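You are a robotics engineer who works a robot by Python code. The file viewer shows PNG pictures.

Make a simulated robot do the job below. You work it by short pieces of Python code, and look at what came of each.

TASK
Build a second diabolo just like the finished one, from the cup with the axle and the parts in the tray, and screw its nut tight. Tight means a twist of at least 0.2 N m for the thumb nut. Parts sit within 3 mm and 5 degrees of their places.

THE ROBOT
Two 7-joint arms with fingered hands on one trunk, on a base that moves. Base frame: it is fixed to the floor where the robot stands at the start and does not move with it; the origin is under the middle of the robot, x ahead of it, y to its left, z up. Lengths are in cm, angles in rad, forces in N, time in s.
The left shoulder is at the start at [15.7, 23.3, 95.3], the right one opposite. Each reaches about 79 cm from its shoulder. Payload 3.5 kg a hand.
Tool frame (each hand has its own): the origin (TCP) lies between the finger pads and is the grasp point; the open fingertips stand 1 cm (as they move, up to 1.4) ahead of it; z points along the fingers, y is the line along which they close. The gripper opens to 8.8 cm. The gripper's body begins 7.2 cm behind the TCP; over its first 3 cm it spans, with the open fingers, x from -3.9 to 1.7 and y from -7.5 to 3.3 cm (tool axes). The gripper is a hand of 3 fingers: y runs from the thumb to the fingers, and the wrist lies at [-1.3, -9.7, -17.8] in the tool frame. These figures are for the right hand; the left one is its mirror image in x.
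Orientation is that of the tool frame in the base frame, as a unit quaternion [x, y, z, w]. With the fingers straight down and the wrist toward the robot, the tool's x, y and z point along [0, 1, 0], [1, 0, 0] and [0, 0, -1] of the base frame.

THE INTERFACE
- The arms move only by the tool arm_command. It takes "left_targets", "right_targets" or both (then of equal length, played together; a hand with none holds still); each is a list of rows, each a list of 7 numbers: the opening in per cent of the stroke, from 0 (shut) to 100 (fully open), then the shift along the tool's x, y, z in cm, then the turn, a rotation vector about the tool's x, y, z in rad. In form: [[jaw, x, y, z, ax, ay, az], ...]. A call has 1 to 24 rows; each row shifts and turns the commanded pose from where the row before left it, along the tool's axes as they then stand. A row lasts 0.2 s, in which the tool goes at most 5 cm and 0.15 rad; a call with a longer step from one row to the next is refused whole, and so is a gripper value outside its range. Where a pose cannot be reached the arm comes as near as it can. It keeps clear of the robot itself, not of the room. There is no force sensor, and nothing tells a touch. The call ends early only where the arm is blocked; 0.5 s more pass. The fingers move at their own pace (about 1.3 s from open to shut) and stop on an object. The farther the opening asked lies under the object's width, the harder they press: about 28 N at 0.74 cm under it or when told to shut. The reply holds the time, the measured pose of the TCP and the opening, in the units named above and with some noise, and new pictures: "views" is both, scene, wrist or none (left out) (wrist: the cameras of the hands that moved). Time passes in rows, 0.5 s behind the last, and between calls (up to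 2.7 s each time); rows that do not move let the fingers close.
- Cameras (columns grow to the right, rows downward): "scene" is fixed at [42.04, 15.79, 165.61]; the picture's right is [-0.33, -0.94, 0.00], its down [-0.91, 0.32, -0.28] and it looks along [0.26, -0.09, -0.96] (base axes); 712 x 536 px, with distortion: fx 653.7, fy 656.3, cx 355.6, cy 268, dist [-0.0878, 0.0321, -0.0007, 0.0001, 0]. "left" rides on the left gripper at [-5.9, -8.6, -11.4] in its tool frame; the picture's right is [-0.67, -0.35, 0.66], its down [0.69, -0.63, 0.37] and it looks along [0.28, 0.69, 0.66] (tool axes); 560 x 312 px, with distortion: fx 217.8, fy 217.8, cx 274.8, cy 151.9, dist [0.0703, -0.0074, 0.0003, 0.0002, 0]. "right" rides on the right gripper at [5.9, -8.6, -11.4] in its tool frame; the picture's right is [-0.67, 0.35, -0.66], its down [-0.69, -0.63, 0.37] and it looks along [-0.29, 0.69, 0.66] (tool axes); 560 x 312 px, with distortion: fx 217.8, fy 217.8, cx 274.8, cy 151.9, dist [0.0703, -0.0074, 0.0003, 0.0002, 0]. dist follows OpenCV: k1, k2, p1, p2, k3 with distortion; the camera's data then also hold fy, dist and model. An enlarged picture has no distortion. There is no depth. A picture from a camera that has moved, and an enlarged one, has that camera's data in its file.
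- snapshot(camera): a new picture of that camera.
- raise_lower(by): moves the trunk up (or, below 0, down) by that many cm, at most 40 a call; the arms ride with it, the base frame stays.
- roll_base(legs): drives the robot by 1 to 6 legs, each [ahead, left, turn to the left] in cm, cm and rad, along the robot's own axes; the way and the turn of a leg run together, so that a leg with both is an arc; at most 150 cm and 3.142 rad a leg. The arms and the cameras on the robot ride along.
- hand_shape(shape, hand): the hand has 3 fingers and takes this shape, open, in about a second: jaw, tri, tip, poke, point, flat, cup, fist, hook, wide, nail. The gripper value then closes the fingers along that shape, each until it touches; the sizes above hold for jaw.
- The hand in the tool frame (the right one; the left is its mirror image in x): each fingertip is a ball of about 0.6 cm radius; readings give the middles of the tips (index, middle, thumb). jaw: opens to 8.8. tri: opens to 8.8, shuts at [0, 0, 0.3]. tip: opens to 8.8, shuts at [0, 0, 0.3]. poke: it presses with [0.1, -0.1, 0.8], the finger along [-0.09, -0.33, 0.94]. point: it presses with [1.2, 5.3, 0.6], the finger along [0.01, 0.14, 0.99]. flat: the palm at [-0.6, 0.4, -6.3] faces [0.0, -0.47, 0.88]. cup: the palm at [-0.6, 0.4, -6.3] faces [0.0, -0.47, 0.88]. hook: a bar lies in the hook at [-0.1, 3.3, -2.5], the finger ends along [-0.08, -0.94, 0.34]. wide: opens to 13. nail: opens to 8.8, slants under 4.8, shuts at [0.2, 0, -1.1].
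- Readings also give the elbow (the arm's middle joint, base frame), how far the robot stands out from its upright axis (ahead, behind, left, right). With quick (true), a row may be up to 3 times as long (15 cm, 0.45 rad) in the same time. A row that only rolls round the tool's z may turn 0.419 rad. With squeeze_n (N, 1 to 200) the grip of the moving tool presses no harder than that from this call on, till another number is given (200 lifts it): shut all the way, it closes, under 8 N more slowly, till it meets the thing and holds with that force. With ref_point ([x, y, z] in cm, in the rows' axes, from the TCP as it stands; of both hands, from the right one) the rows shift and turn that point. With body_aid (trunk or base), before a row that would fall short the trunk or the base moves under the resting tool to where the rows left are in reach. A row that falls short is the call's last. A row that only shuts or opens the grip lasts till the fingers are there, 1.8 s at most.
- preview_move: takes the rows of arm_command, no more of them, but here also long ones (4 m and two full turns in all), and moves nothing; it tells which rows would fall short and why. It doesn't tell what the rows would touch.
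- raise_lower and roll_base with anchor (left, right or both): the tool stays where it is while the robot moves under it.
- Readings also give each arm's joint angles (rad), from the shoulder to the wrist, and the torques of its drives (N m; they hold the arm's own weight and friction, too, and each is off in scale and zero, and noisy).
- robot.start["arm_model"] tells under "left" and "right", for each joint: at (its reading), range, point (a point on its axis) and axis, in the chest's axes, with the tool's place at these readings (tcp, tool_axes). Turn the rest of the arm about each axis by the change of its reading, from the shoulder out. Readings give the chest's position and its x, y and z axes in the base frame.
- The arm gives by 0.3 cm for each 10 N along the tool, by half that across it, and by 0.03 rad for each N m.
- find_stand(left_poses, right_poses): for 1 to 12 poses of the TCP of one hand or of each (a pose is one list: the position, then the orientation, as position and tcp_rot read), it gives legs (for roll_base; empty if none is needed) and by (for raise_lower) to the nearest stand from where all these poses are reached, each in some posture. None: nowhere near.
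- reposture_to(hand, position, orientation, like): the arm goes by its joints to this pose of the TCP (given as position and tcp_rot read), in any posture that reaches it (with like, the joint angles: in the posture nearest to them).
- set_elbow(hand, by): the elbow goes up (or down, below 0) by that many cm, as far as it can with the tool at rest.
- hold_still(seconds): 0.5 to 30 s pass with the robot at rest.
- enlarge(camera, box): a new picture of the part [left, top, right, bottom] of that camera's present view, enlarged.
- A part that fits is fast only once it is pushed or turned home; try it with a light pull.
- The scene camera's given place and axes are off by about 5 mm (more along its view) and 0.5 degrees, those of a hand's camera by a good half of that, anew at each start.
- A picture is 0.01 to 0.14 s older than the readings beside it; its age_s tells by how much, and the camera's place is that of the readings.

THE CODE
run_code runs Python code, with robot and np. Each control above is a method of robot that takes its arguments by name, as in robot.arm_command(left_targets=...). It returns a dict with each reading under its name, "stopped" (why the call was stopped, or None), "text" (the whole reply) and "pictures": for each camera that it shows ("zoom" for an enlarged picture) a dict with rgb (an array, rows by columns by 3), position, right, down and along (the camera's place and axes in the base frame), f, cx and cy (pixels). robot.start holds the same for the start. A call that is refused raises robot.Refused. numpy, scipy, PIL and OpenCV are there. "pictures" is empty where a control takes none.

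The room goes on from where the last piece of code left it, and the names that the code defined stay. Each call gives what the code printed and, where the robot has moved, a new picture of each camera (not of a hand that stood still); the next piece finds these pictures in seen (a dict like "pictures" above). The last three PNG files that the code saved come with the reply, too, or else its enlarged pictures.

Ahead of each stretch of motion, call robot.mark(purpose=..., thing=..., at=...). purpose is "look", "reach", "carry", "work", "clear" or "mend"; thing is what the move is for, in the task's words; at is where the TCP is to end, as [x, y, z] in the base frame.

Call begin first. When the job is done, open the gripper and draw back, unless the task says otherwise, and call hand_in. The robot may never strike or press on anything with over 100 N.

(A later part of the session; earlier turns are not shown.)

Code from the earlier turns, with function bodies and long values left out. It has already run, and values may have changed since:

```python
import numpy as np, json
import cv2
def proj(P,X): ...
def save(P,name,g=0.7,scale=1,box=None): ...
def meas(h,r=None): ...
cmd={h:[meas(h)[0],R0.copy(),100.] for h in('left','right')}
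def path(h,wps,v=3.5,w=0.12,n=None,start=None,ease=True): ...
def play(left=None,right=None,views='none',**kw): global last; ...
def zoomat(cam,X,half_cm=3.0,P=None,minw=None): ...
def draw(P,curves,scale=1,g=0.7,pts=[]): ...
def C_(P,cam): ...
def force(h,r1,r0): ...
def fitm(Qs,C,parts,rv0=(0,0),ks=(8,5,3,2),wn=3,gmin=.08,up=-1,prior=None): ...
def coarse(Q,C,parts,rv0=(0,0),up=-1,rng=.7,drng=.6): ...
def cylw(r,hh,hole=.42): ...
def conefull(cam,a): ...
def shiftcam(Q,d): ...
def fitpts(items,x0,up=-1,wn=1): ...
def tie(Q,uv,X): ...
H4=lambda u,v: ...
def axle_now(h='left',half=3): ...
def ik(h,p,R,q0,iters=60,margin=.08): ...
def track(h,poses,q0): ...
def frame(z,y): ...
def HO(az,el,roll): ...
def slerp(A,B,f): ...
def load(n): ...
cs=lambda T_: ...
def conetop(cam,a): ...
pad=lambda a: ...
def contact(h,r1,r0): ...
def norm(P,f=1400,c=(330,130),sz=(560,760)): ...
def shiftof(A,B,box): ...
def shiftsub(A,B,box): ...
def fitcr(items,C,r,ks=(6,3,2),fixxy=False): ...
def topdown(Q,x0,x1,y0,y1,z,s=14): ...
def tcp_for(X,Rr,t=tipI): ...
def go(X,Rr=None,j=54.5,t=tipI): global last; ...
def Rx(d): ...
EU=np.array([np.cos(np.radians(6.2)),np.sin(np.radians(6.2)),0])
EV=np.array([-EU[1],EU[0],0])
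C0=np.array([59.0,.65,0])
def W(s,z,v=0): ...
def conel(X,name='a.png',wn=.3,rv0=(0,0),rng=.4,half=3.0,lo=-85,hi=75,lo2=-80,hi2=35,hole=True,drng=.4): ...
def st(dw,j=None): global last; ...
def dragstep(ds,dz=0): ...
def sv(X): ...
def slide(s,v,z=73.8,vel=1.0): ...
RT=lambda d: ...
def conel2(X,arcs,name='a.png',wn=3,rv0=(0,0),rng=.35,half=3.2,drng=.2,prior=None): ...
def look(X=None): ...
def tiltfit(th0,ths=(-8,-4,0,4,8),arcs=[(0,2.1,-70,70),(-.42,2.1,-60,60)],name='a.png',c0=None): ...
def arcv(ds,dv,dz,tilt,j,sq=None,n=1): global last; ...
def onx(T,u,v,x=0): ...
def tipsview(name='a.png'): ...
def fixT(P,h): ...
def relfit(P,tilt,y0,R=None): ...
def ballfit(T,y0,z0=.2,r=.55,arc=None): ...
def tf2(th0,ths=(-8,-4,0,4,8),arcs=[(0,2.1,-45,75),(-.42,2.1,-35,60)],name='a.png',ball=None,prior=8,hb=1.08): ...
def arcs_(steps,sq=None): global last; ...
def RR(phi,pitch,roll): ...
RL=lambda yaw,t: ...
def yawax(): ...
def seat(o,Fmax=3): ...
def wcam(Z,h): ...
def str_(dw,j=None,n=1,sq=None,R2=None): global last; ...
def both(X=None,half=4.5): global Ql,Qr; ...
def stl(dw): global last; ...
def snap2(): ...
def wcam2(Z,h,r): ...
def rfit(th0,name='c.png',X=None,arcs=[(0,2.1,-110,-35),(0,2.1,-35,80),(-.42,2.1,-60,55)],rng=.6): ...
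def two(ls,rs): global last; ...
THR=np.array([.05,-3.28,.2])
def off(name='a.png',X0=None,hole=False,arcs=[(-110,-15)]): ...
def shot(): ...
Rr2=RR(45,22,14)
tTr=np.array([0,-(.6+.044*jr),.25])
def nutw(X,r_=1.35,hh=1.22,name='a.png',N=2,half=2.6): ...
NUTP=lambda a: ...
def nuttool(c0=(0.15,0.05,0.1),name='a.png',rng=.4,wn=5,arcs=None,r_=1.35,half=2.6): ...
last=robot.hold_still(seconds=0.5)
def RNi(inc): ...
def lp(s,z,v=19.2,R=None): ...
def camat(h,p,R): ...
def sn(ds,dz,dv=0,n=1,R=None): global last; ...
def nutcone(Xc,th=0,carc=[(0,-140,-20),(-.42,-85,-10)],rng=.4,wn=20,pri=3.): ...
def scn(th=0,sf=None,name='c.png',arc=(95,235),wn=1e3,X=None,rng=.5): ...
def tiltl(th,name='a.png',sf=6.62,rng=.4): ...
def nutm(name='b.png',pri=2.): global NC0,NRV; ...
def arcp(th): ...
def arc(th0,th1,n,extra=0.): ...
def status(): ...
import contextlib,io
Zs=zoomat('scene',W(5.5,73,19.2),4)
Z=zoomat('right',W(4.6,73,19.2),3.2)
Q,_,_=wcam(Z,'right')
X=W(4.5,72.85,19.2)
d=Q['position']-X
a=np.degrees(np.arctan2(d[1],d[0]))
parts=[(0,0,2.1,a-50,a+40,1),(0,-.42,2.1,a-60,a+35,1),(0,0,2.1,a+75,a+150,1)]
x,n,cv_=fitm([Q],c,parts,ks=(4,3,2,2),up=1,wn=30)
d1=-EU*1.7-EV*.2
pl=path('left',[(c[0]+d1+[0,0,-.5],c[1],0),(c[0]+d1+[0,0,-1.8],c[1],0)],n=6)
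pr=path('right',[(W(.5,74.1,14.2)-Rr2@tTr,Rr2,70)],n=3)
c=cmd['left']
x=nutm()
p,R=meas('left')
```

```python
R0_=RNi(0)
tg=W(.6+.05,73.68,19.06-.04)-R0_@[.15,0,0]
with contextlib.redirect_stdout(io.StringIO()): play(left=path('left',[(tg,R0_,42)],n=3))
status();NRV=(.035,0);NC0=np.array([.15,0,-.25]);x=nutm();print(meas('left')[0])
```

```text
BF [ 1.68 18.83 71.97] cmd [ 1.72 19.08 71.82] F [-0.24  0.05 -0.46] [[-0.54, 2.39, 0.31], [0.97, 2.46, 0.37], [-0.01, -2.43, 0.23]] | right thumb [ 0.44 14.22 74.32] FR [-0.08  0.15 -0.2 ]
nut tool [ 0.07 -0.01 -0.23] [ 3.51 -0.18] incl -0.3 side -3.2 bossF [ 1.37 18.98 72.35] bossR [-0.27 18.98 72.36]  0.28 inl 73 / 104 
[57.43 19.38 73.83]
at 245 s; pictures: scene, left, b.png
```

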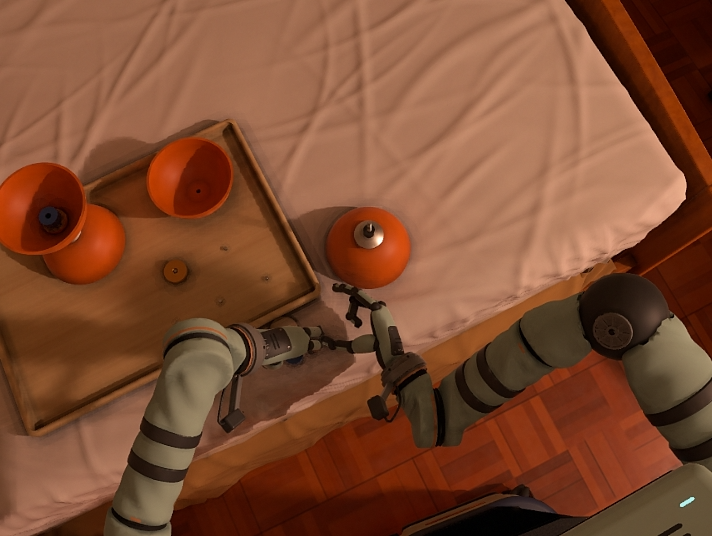

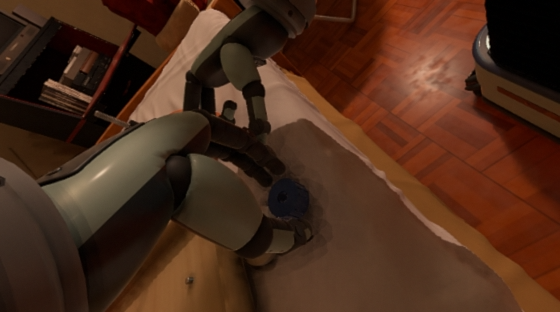

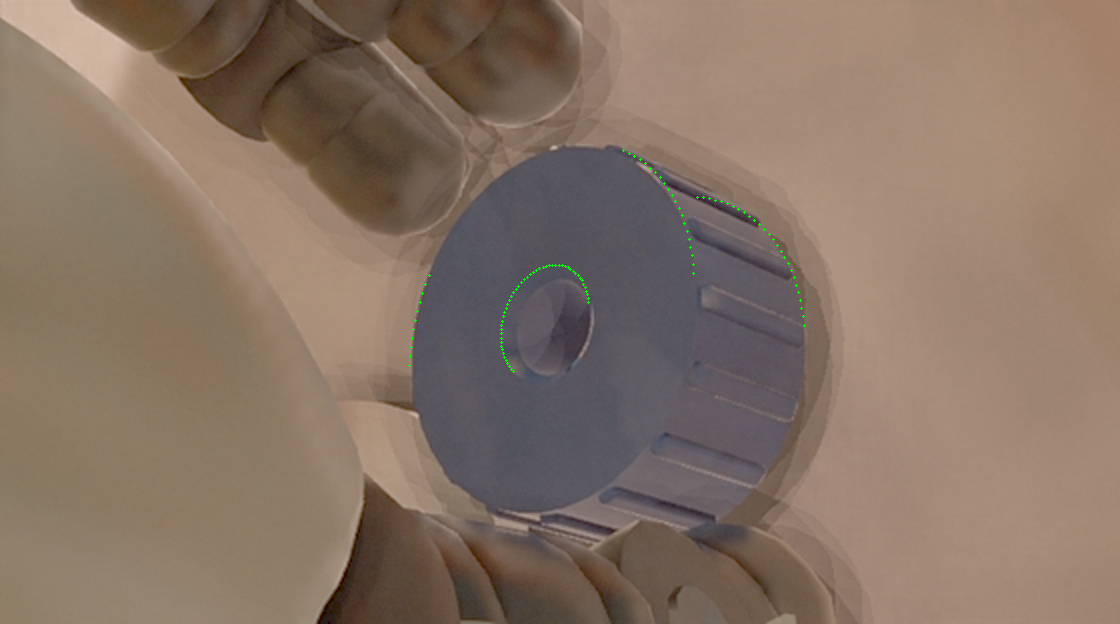

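```python
c=cmd['left'];g=c[0]-EU*.07-[0,0,.05]
with contextlib.redirect_stdout(io.StringIO()): play(left=[(g,R0_,36),(g,R0_,0),(g,R0_,0),(g,R0_,0),(g,R0_,0)],squeeze_n=28)
status();x=nutm();print(meas('left')[0])
```

```text
BF [ 1.68 18.84 71.95] cmd [ 1.65 19.08 71.77] F [ 0.25 -0.29 -0.85] [[-0.47, 1.53, 0.18], [0.88, 1.33, 0.3], [-0.16, -1.58, 0.22]] | right thumb [ 0.44 14.21 74.32] FR [-0.16  0.32 -0.21]
nut tool [-0.02  0.15 -0.31] [ 4.06 -1.34] incl -1.5 side -3.7 bossF [ 1.24 18.84 72.4 ] bossR [-0.4  18.84 72.44]  0.29 inl 84 / 115 
[57.43 19.39 73.81]
at 247 s; pictures: scene, left, b.png
```

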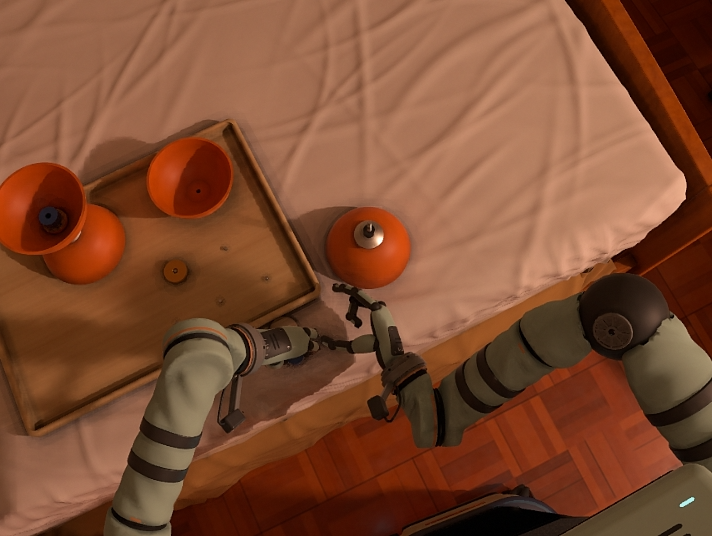

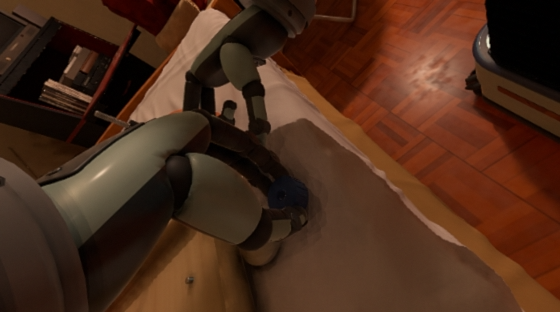

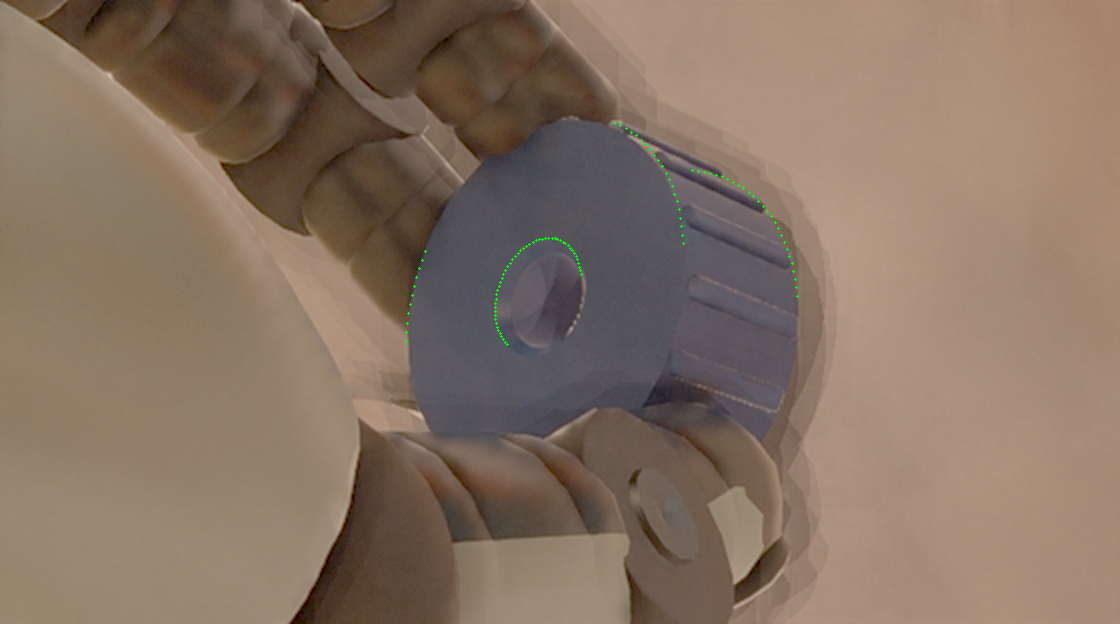

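```python
BF=np.array([.76,.18,1.49]);BR=np.array([-.88,.18,1.45])
c=cmd['left'];RP=RNi(7.5)
br=c[0]+c[1]@BR
tg=br+EU*1.1+[0,0,.03]-RP@BR
robot.mark(purpose='mend',thing='fallen metal cone (tip it over with the nut)',at=(tg+EU*1.2+[0,0,2.4]).tolist())
with contextlib.redirect_stdout(io.StringIO()): play(left=path('left',[(tg,RP,0)],n=4))
status();x=nutm();Qs=scn(X=W(4.68,72.78,18.9))
```

```text
BF [ 2.22 18.66 72.52] cmd [ 2.28 18.84 72.38] F [ 0.5  -0.17 -0.46] [[-0.47, 1.53, 0.18], [1.03, 1.3, 0.38], [-0.16, -1.58, 0.22]] | right thumb [ 0.42 14.24 74.33] FR [ 0.32  0.51 -0.21]
nut tool [ 0.01  0.19 -0.3 ] [ 5.16 -0.58] incl 6.7 side -5.2 bossF [ 2.27 18.85 72.46] bossR [ 0.64 18.87 72.27]  0.3 inl 77 / 105 
scene cone [ 4.65 18.9  72.76] tilt 0.0  0.01 inl 75 / 77
at 248 s; pictures: scene, left, b.png, c.png
```

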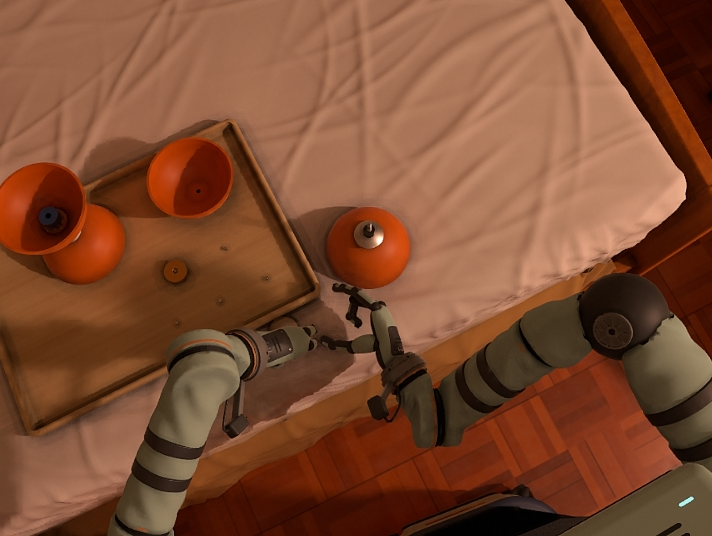

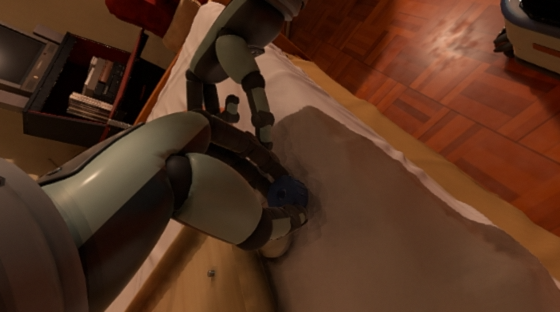

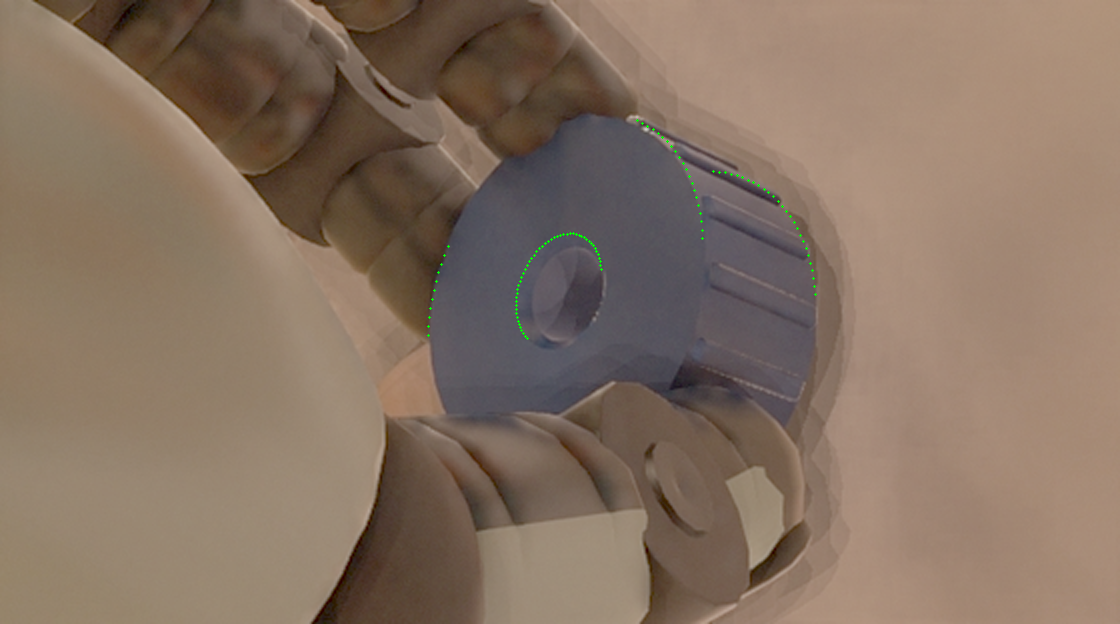

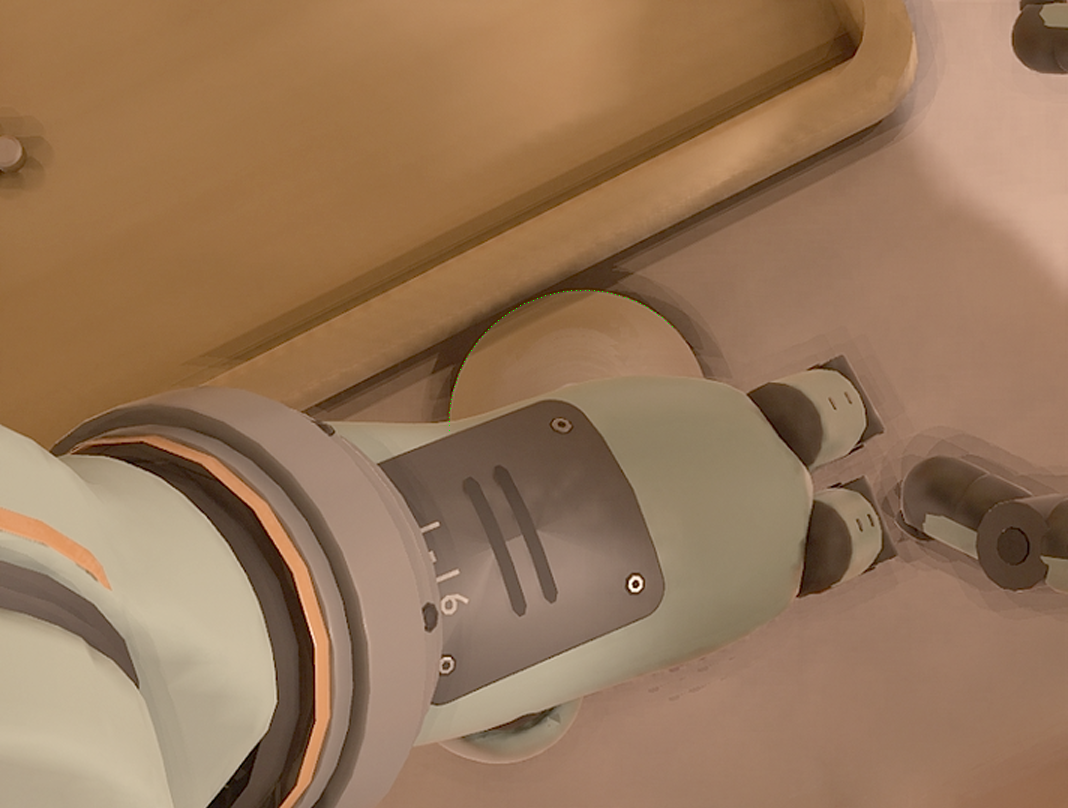

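```python
ref=last
F=sn(.36,.03,n=2)
for k in range(4):
    if F[0]<-3.0: break
    F=sn(.13,0)
x=nutm();Qs=scn(X=W(4.68,72.78,18.9))
```

```text
BF [ 2.53 18.67 72.54] cmd [ 2.64 18.84 72.41] BRz 72.37 F [-2.78 -0.44 -0.32] [[-0.65, 1.48, 0.14], [1.03, 1.3, 0.38], [0.02, -1.64, 0.22]] None
BF [ 2.56 18.62 72.55] cmd [ 2.77 18.84 72.41] BRz 72.38 F [-4.81 -0.13  1.18] [[-0.29, 1.47, 0.19], [1.19, 1.18, 0.31], [0.02, -1.64, 0.22]] None
nut tool [ 0.19  0.17 -0.32] [ 3.1  -7.41] incl -0.1 side -2.9 bossF [ 2.61 18.75 72.51] bossR [ 0.97 18.75 72.51]  0.26 inl 68 / 99 
scene cone [ 4.77 18.82 72.8 ] tilt 0.0  0.01 inl 71 / 74
at 249 s; pictures: scene, left, b.png, c.png
```

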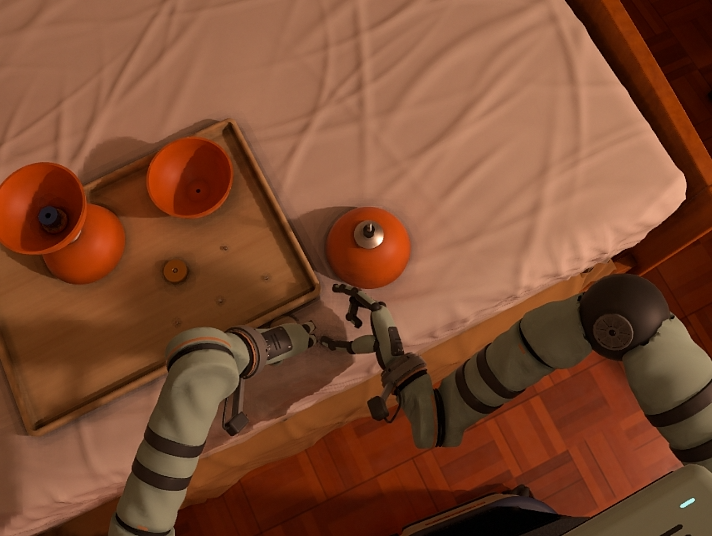

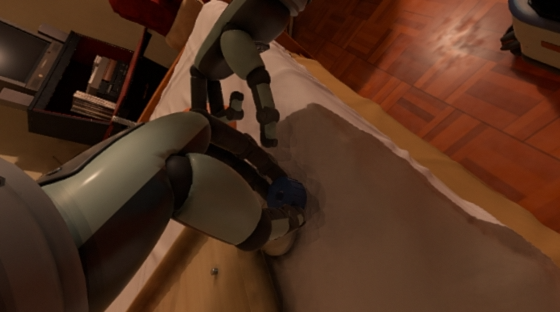

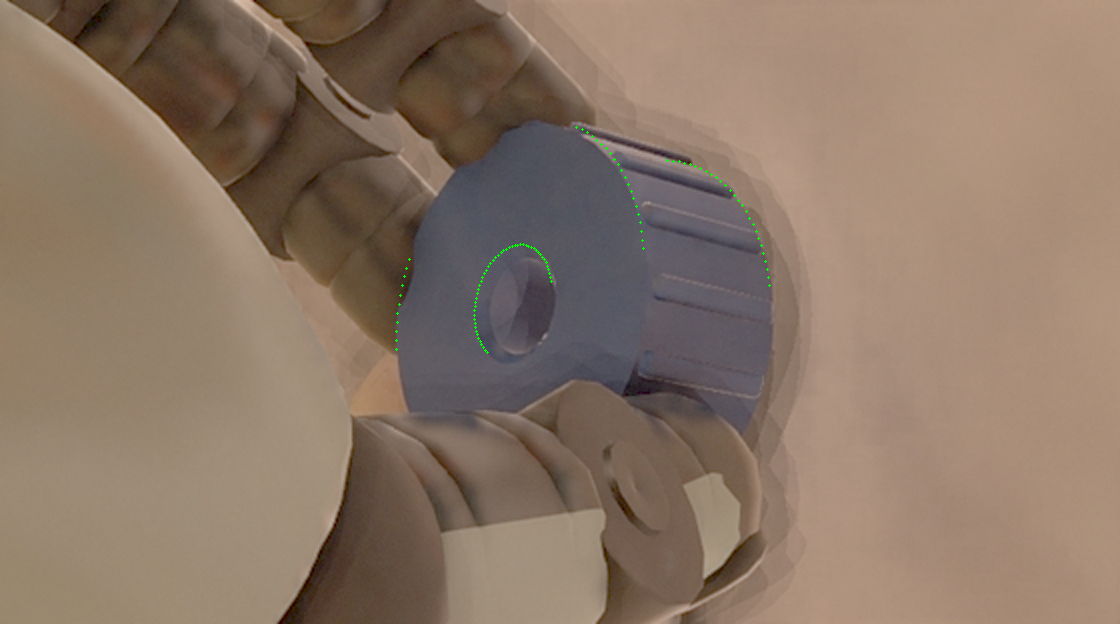

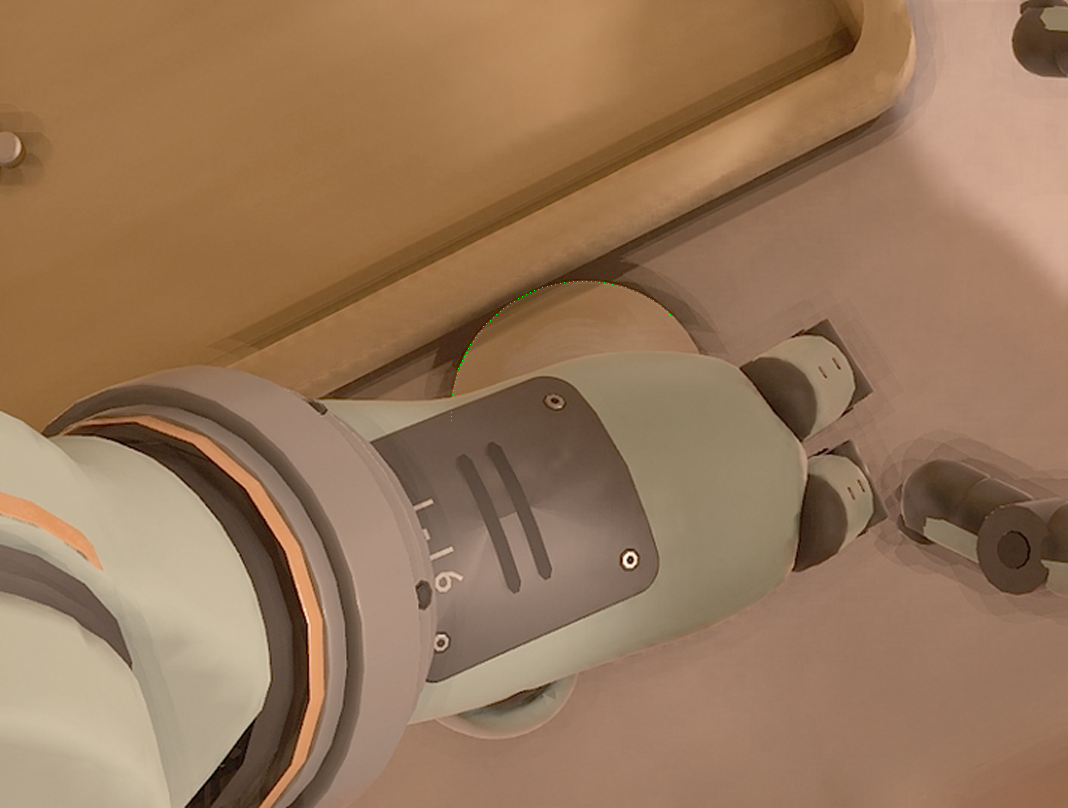

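```python
TH=0
def lift(th1,extra,n=2):
    global TH
    with contextlib.redirect_stdout(io.StringIO()): play(left=arc(TH,th1,n,extra))
    TH=th1;status();F=sv(force('left',last,ref)[0]+C0);t=np.radians(TH);return -F[0]*np.cos(t)+F[2]*np.sin(t)
f=lift(8,.02);print(f)
if f>1.2:
    f=lift(15,float(np.clip((4.0-f)*.05+.02,0,.15)));print(f)
x=nutm()
Z=zoomat('right',W(3,74,19.2),3.5);save(Z,'c.png',.5,2)
Z=zoomat('left',W(4,74,19.6),3.5);save(Z,'a.png',.5,2)
```

```text
BF [ 2.7  18.6  73.08] cmd [ 2.79 18.84 72.99] F [-3.84  0.17  0.45] [[-0.29, 1.47, 0.19], [1.19, 1.18, 0.31], [0.02, -1.64, 0.22]] | right thumb [ 0.47 14.17 74.35] FR [-0.72 -0.28  0.31]
3.8684686403849287
BF [ 2.8  18.77 73.73] cmd [ 2.89 18.84 73.49] F [-3.18 -0.67  0.3 ] [[-0.29, 1.47, 0.19], [0.93, 1.27, 0.4], [0.06, -1.59, 0.19]] | right thumb [ 0.48 14.17 74.33] FR [ 0.67  0.67 -0.47]
3.148078010023793
nut tool [ 0.18  0.13 -0.32] [ 4.6  -9.91] incl -2.5 side -4.3 bossF [ 2.7 18.9 73.6] bossR [ 1.06 18.89 73.67]  0.26 inl 90 / 107
at 251 s; pictures: scene, left, b.png, c.png, a.png
```

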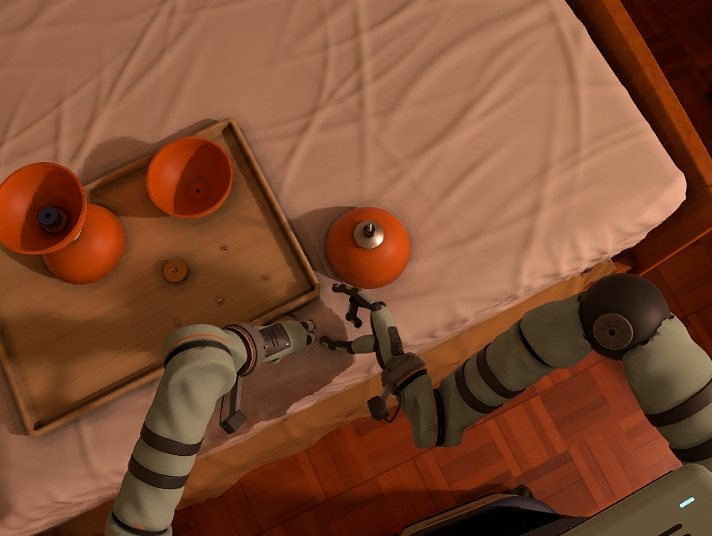

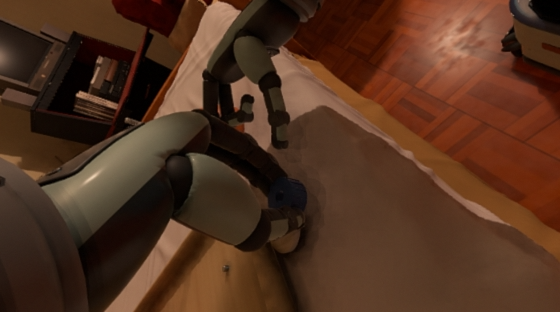

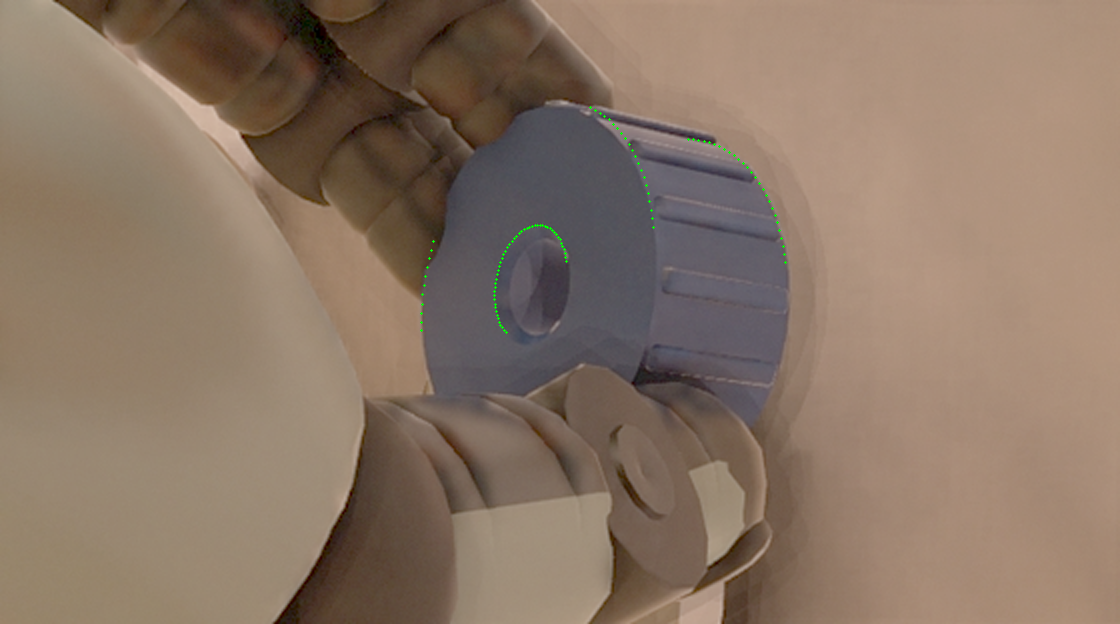

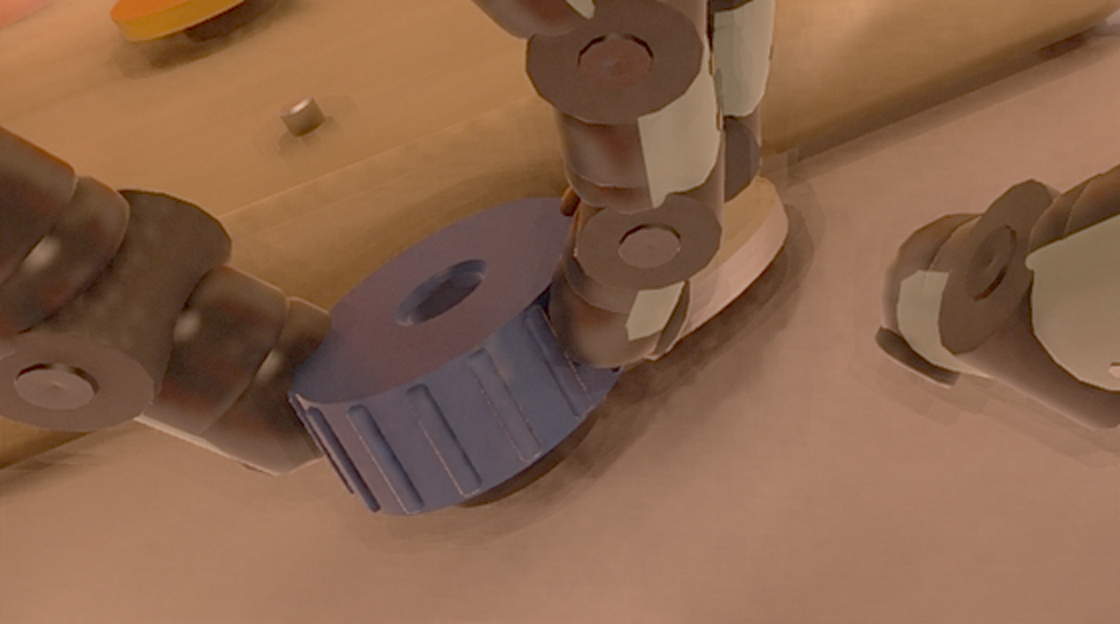

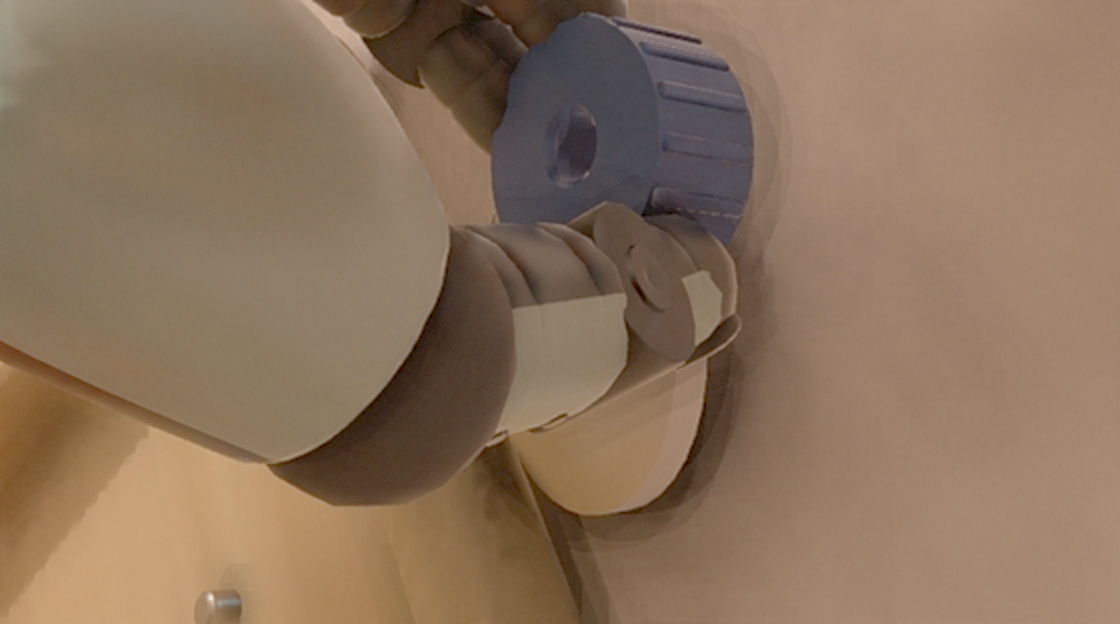

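```python
for th in (22,29):
    if f<1.2: break
    f=lift(th,float(np.clip((4.2-f)*.05+.03,0,.15)));print(th,f)
x=nutm()
Z=zoomat('right',W(3.5,74,19.2),3.5);save(Z,'c.png',.5,2)
Z=zoomat('left',W(4.5,74,19.6),3.5);save(Z,'a.png',.5,2)
```

```text
BF [ 2.99 18.85 73.96] cmd [ 3.1  18.84 73.94] F [-3.94 -0.59  0.3 ] [[-0.29, 1.47, 0.19], [0.93, 1.27, 0.4], [0.19, -1.53, 0.23]] | right thumb [ 0.47 14.17 74.34] FR [-0.9  -0.56  0.59]
22 3.76684369523861
BF [ 3.06 18.57 74.69] cmd [ 3.33 18.84 74.37] F [-4.18 -0.73  1.27] [[-0.29, 1.47, 0.19], [0.93, 1.27, 0.4], [0.07, -1.57, 0.26]] | right thumb [ 0.47 14.17 74.33] FR [-0.54 -0.25  0.01]
29 4.271004241989911
nut tool [ 0.21  0.12 -0.31] [  1.69 -11.96] incl -4.5 side -1.4 bossF [ 3.04 18.68 74.56] bossR [ 1.41 18.68 74.69]  0.24 inl 96 / 114
at 252 s; pictures: scene, left, b.png, c.png, a.png
```

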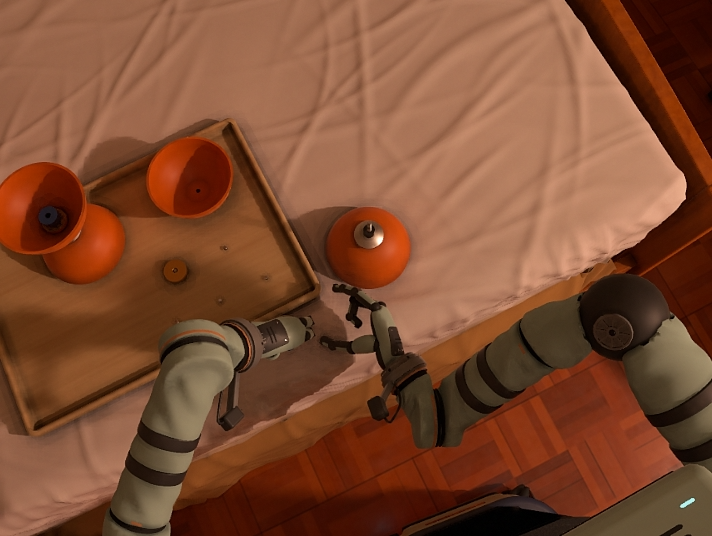

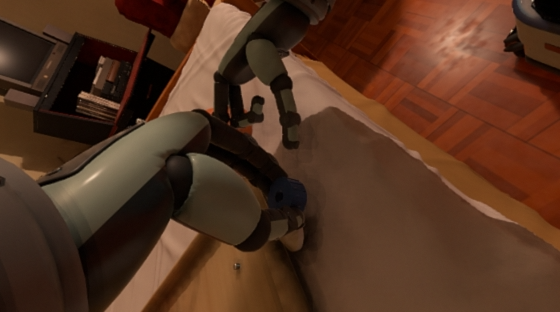

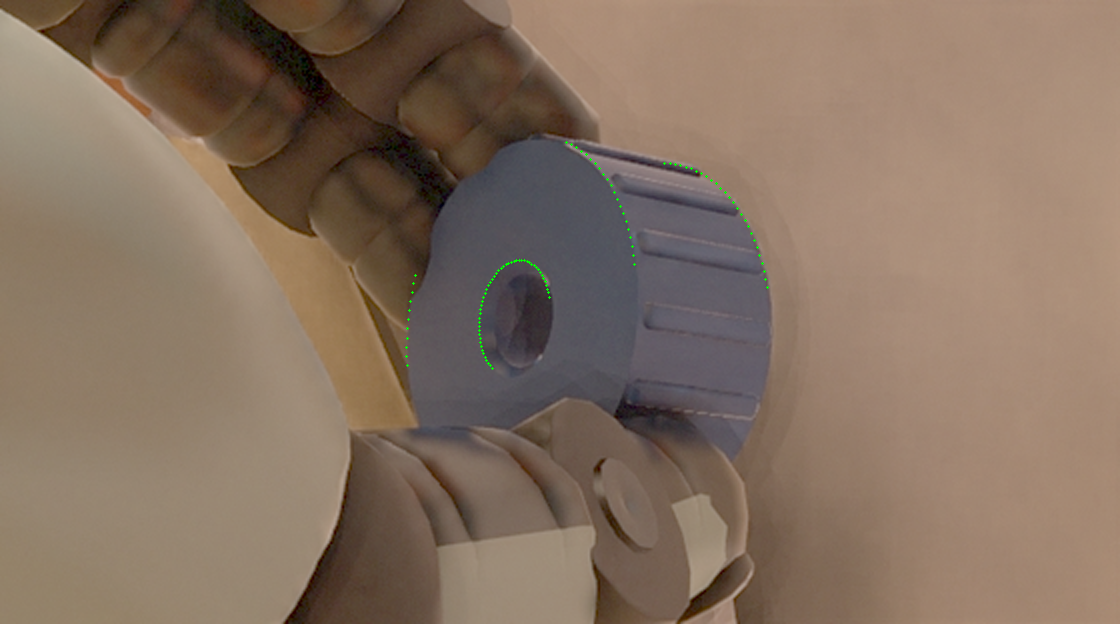

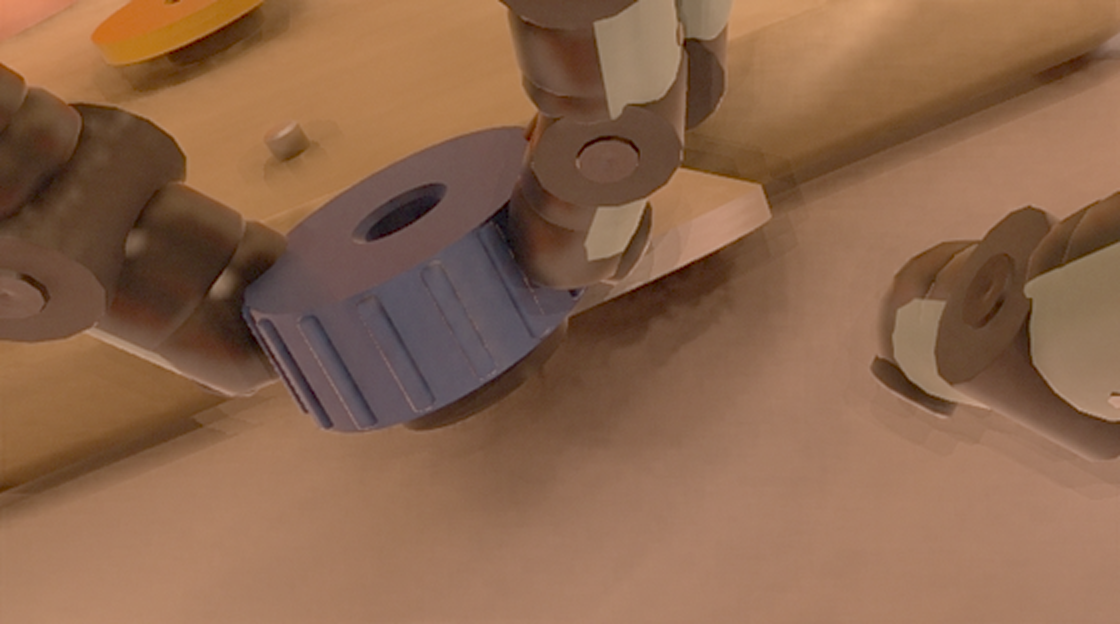

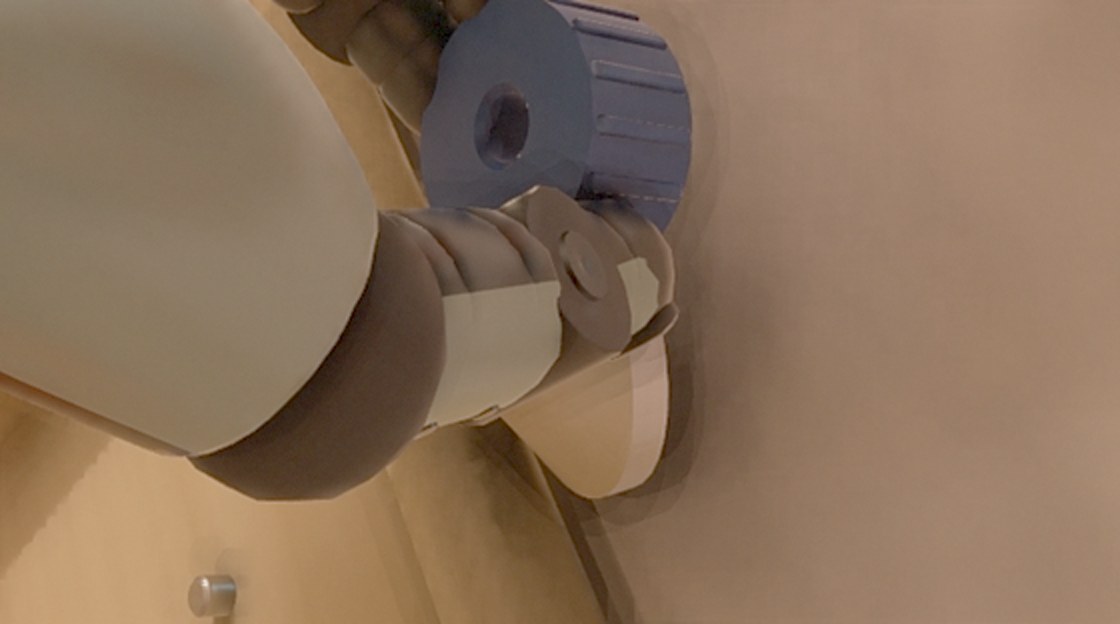

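```python
for th in (36,43):
    if f<1.2: break
    f=lift(th,float(np.clip((4.0-f)*.05+.015,-.03,.12)));print(th,f)
x=nutm()
Z=zoomat('right',W(4,74.2,19.0),3.5);save(Z,'c.png',.5,2)
Z=zoomat('left',W(4.8,74.2,19.4),3.5);save(Z,'a.png',.5,2)
```

```text
BF [ 3.43 18.74 74.89] cmd [ 3.58 18.84 74.79] F [-3.41 -0.59  1.3 ] [[-0.29, 1.47, 0.19], [0.93, 1.27, 0.4], [-0.04, -1.58, 0.28]] | right thumb [ 0.48 14.17 74.32] FR [ 0.88  1.   -0.59]
36 3.5268793532853193
BF [ 3.9  18.63 75.28] cmd [ 3.91 18.84 75.15] F [-4.89  0.06  3.03] [[-0.29, 1.47, 0.19], [0.93, 1.27, 0.4], [-0.04, -1.58, 0.28]] | right thumb [ 0.46 14.16 74.34] FR [-1.35 -0.63  0.62]
43 5.641382855592421
nut tool [ 0.16  0.12 -0.32] [  0.46 -11.09] incl -3.5 side -0.1 bossF [ 3.76 18.71 75.16] bossR [ 2.12 18.71 75.26]  0.26 inl 90 / 114
at 254 s; pictures: scene, left, b.png, c.png, a.png
```

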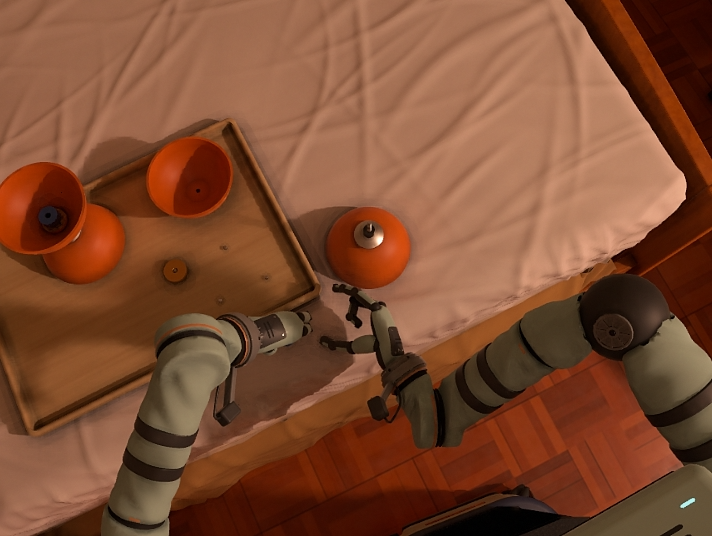

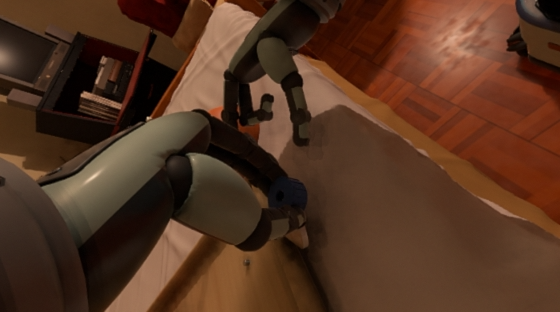

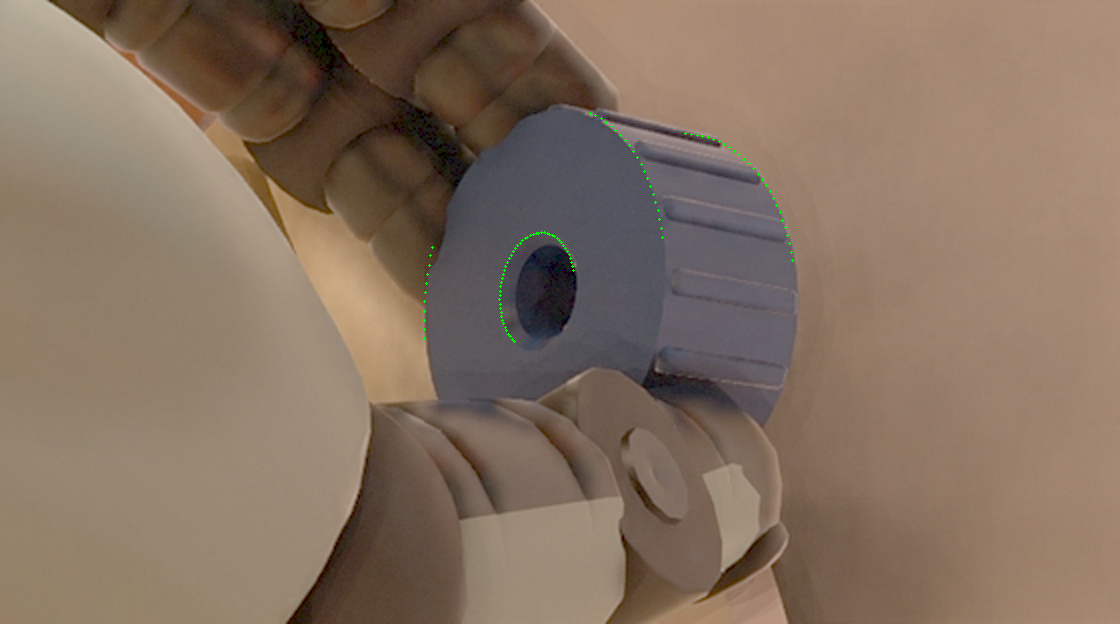

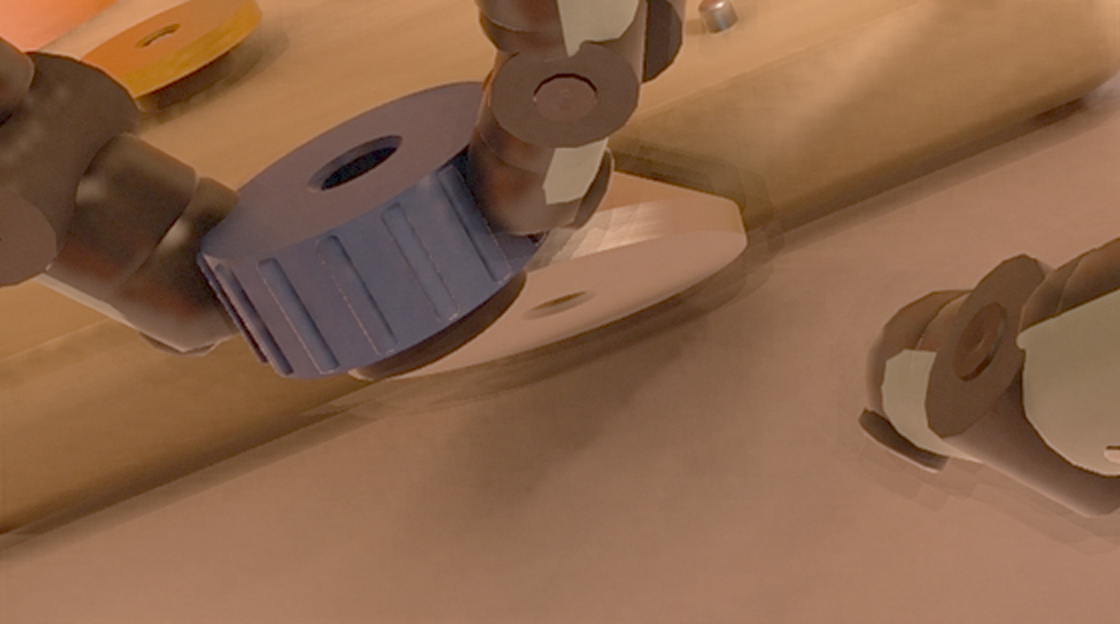

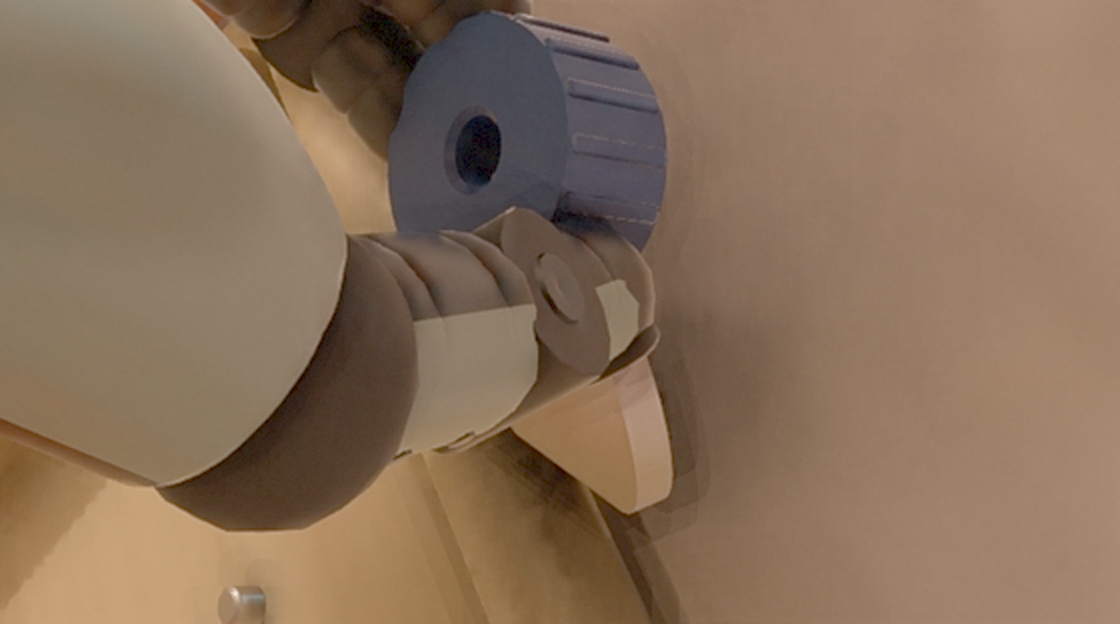

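```python
def rcone(th0,X,arcs,name='c.png',rng=.6,hole=True,cam='right',half=3.2,wn=1,dts=(-4,0,4),yaw0=0):
    Z=zoomat(cam,X,half);Q,pr_,Rq=wcam(Z,cam);best=None
    for t in dts:
        th=np.radians(th0+t);rv=np.cross([0,0,1],EU*np.cos(yaw0)+EV*np.sin(yaw0))*th
        parts=[(0,h,r_,a0+6.2,a1+6.2,1) for h,r_,a0,a1 in arcs]+([(0,-.42,.41,0,360,1)] if hole else []);s=io.StringIO()
        with contextlib.redirect_stdout(s):
            c=coarse(Q,X,parts,up=1,rng=rng,drng=.2,rv0=rv[:2]);x,n,cv_=fitm([Q],c,parts,ks=(4,3,2,2),up=1,wn=wn,rv0=rv[:2])
        inl=int(s.getvalue().split('inl')[1].split('/')[0])
        if best is None or inl>best[0]: best=(inl,x,n,cv_,s.getvalue())
    inl,x,n,cv_,txt=best;e=np.array([0,0,1.])-n*n[2];e/=np.linalg.norm(e);b=x[:3]-.42*n;th=np.degrees(np.arctan2(n@EU,n[2]))
    print(txt.split('res')[1].strip(),'\n  tilt',th.round(1),'side',np.degrees(np.arcsin(n@EV)).round(1),'base centre',sv(b),'top edge',sv(b+2.1*e),'foot',sv(b-2.1*e))
    im=draw(Q,cv_[0],2,.5)
    if cam=='right':
        t=pr_+Rq@TH70;print('  thumb',sv(t),'gap to base',round(float((b-t)@n-.6),2),'along',round(float((t-b)@e),2));u,v=proj(Q,t);cv2.circle(im,(int(2*u),int(2*v)),int(2*.58*Q['f']/((t-Q['position'])@Q['along'])),(0,255,255),1)
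    save(im,name,1);return b,n
print(THR,tTr)
TH70=np.array([0,-3.78,.3])
t=np.radians(42);X=W(6.3,72.3,18.5)+2.1*(-EU*np.cos(t)+[0,0,np.sin(t)])+.42*(EU*np.sin(t)+[0,0,np.cos(t)])
b,n=rcone(42,X,[(-.42,2.1,-150,100),(0,2.1,-150,-60)])
```

```text
[ 0.05 -2.7   0.2 ] [ 0.   -3.68  0.25]
0.01 inl 216 / 257 sd [0.03 0.01 0.02] [0.05 0.06] 
  tilt 42.8 side 0.7 base centre [ 4.62 18.7  73.71] top edge [ 3.07 18.67 75.13] foot [ 6.16 18.73 72.28]
  thumb [ 0.41 14.29 74.35] gap to base 1.84 along 3.58
at 254 s; pictures: c.png
```

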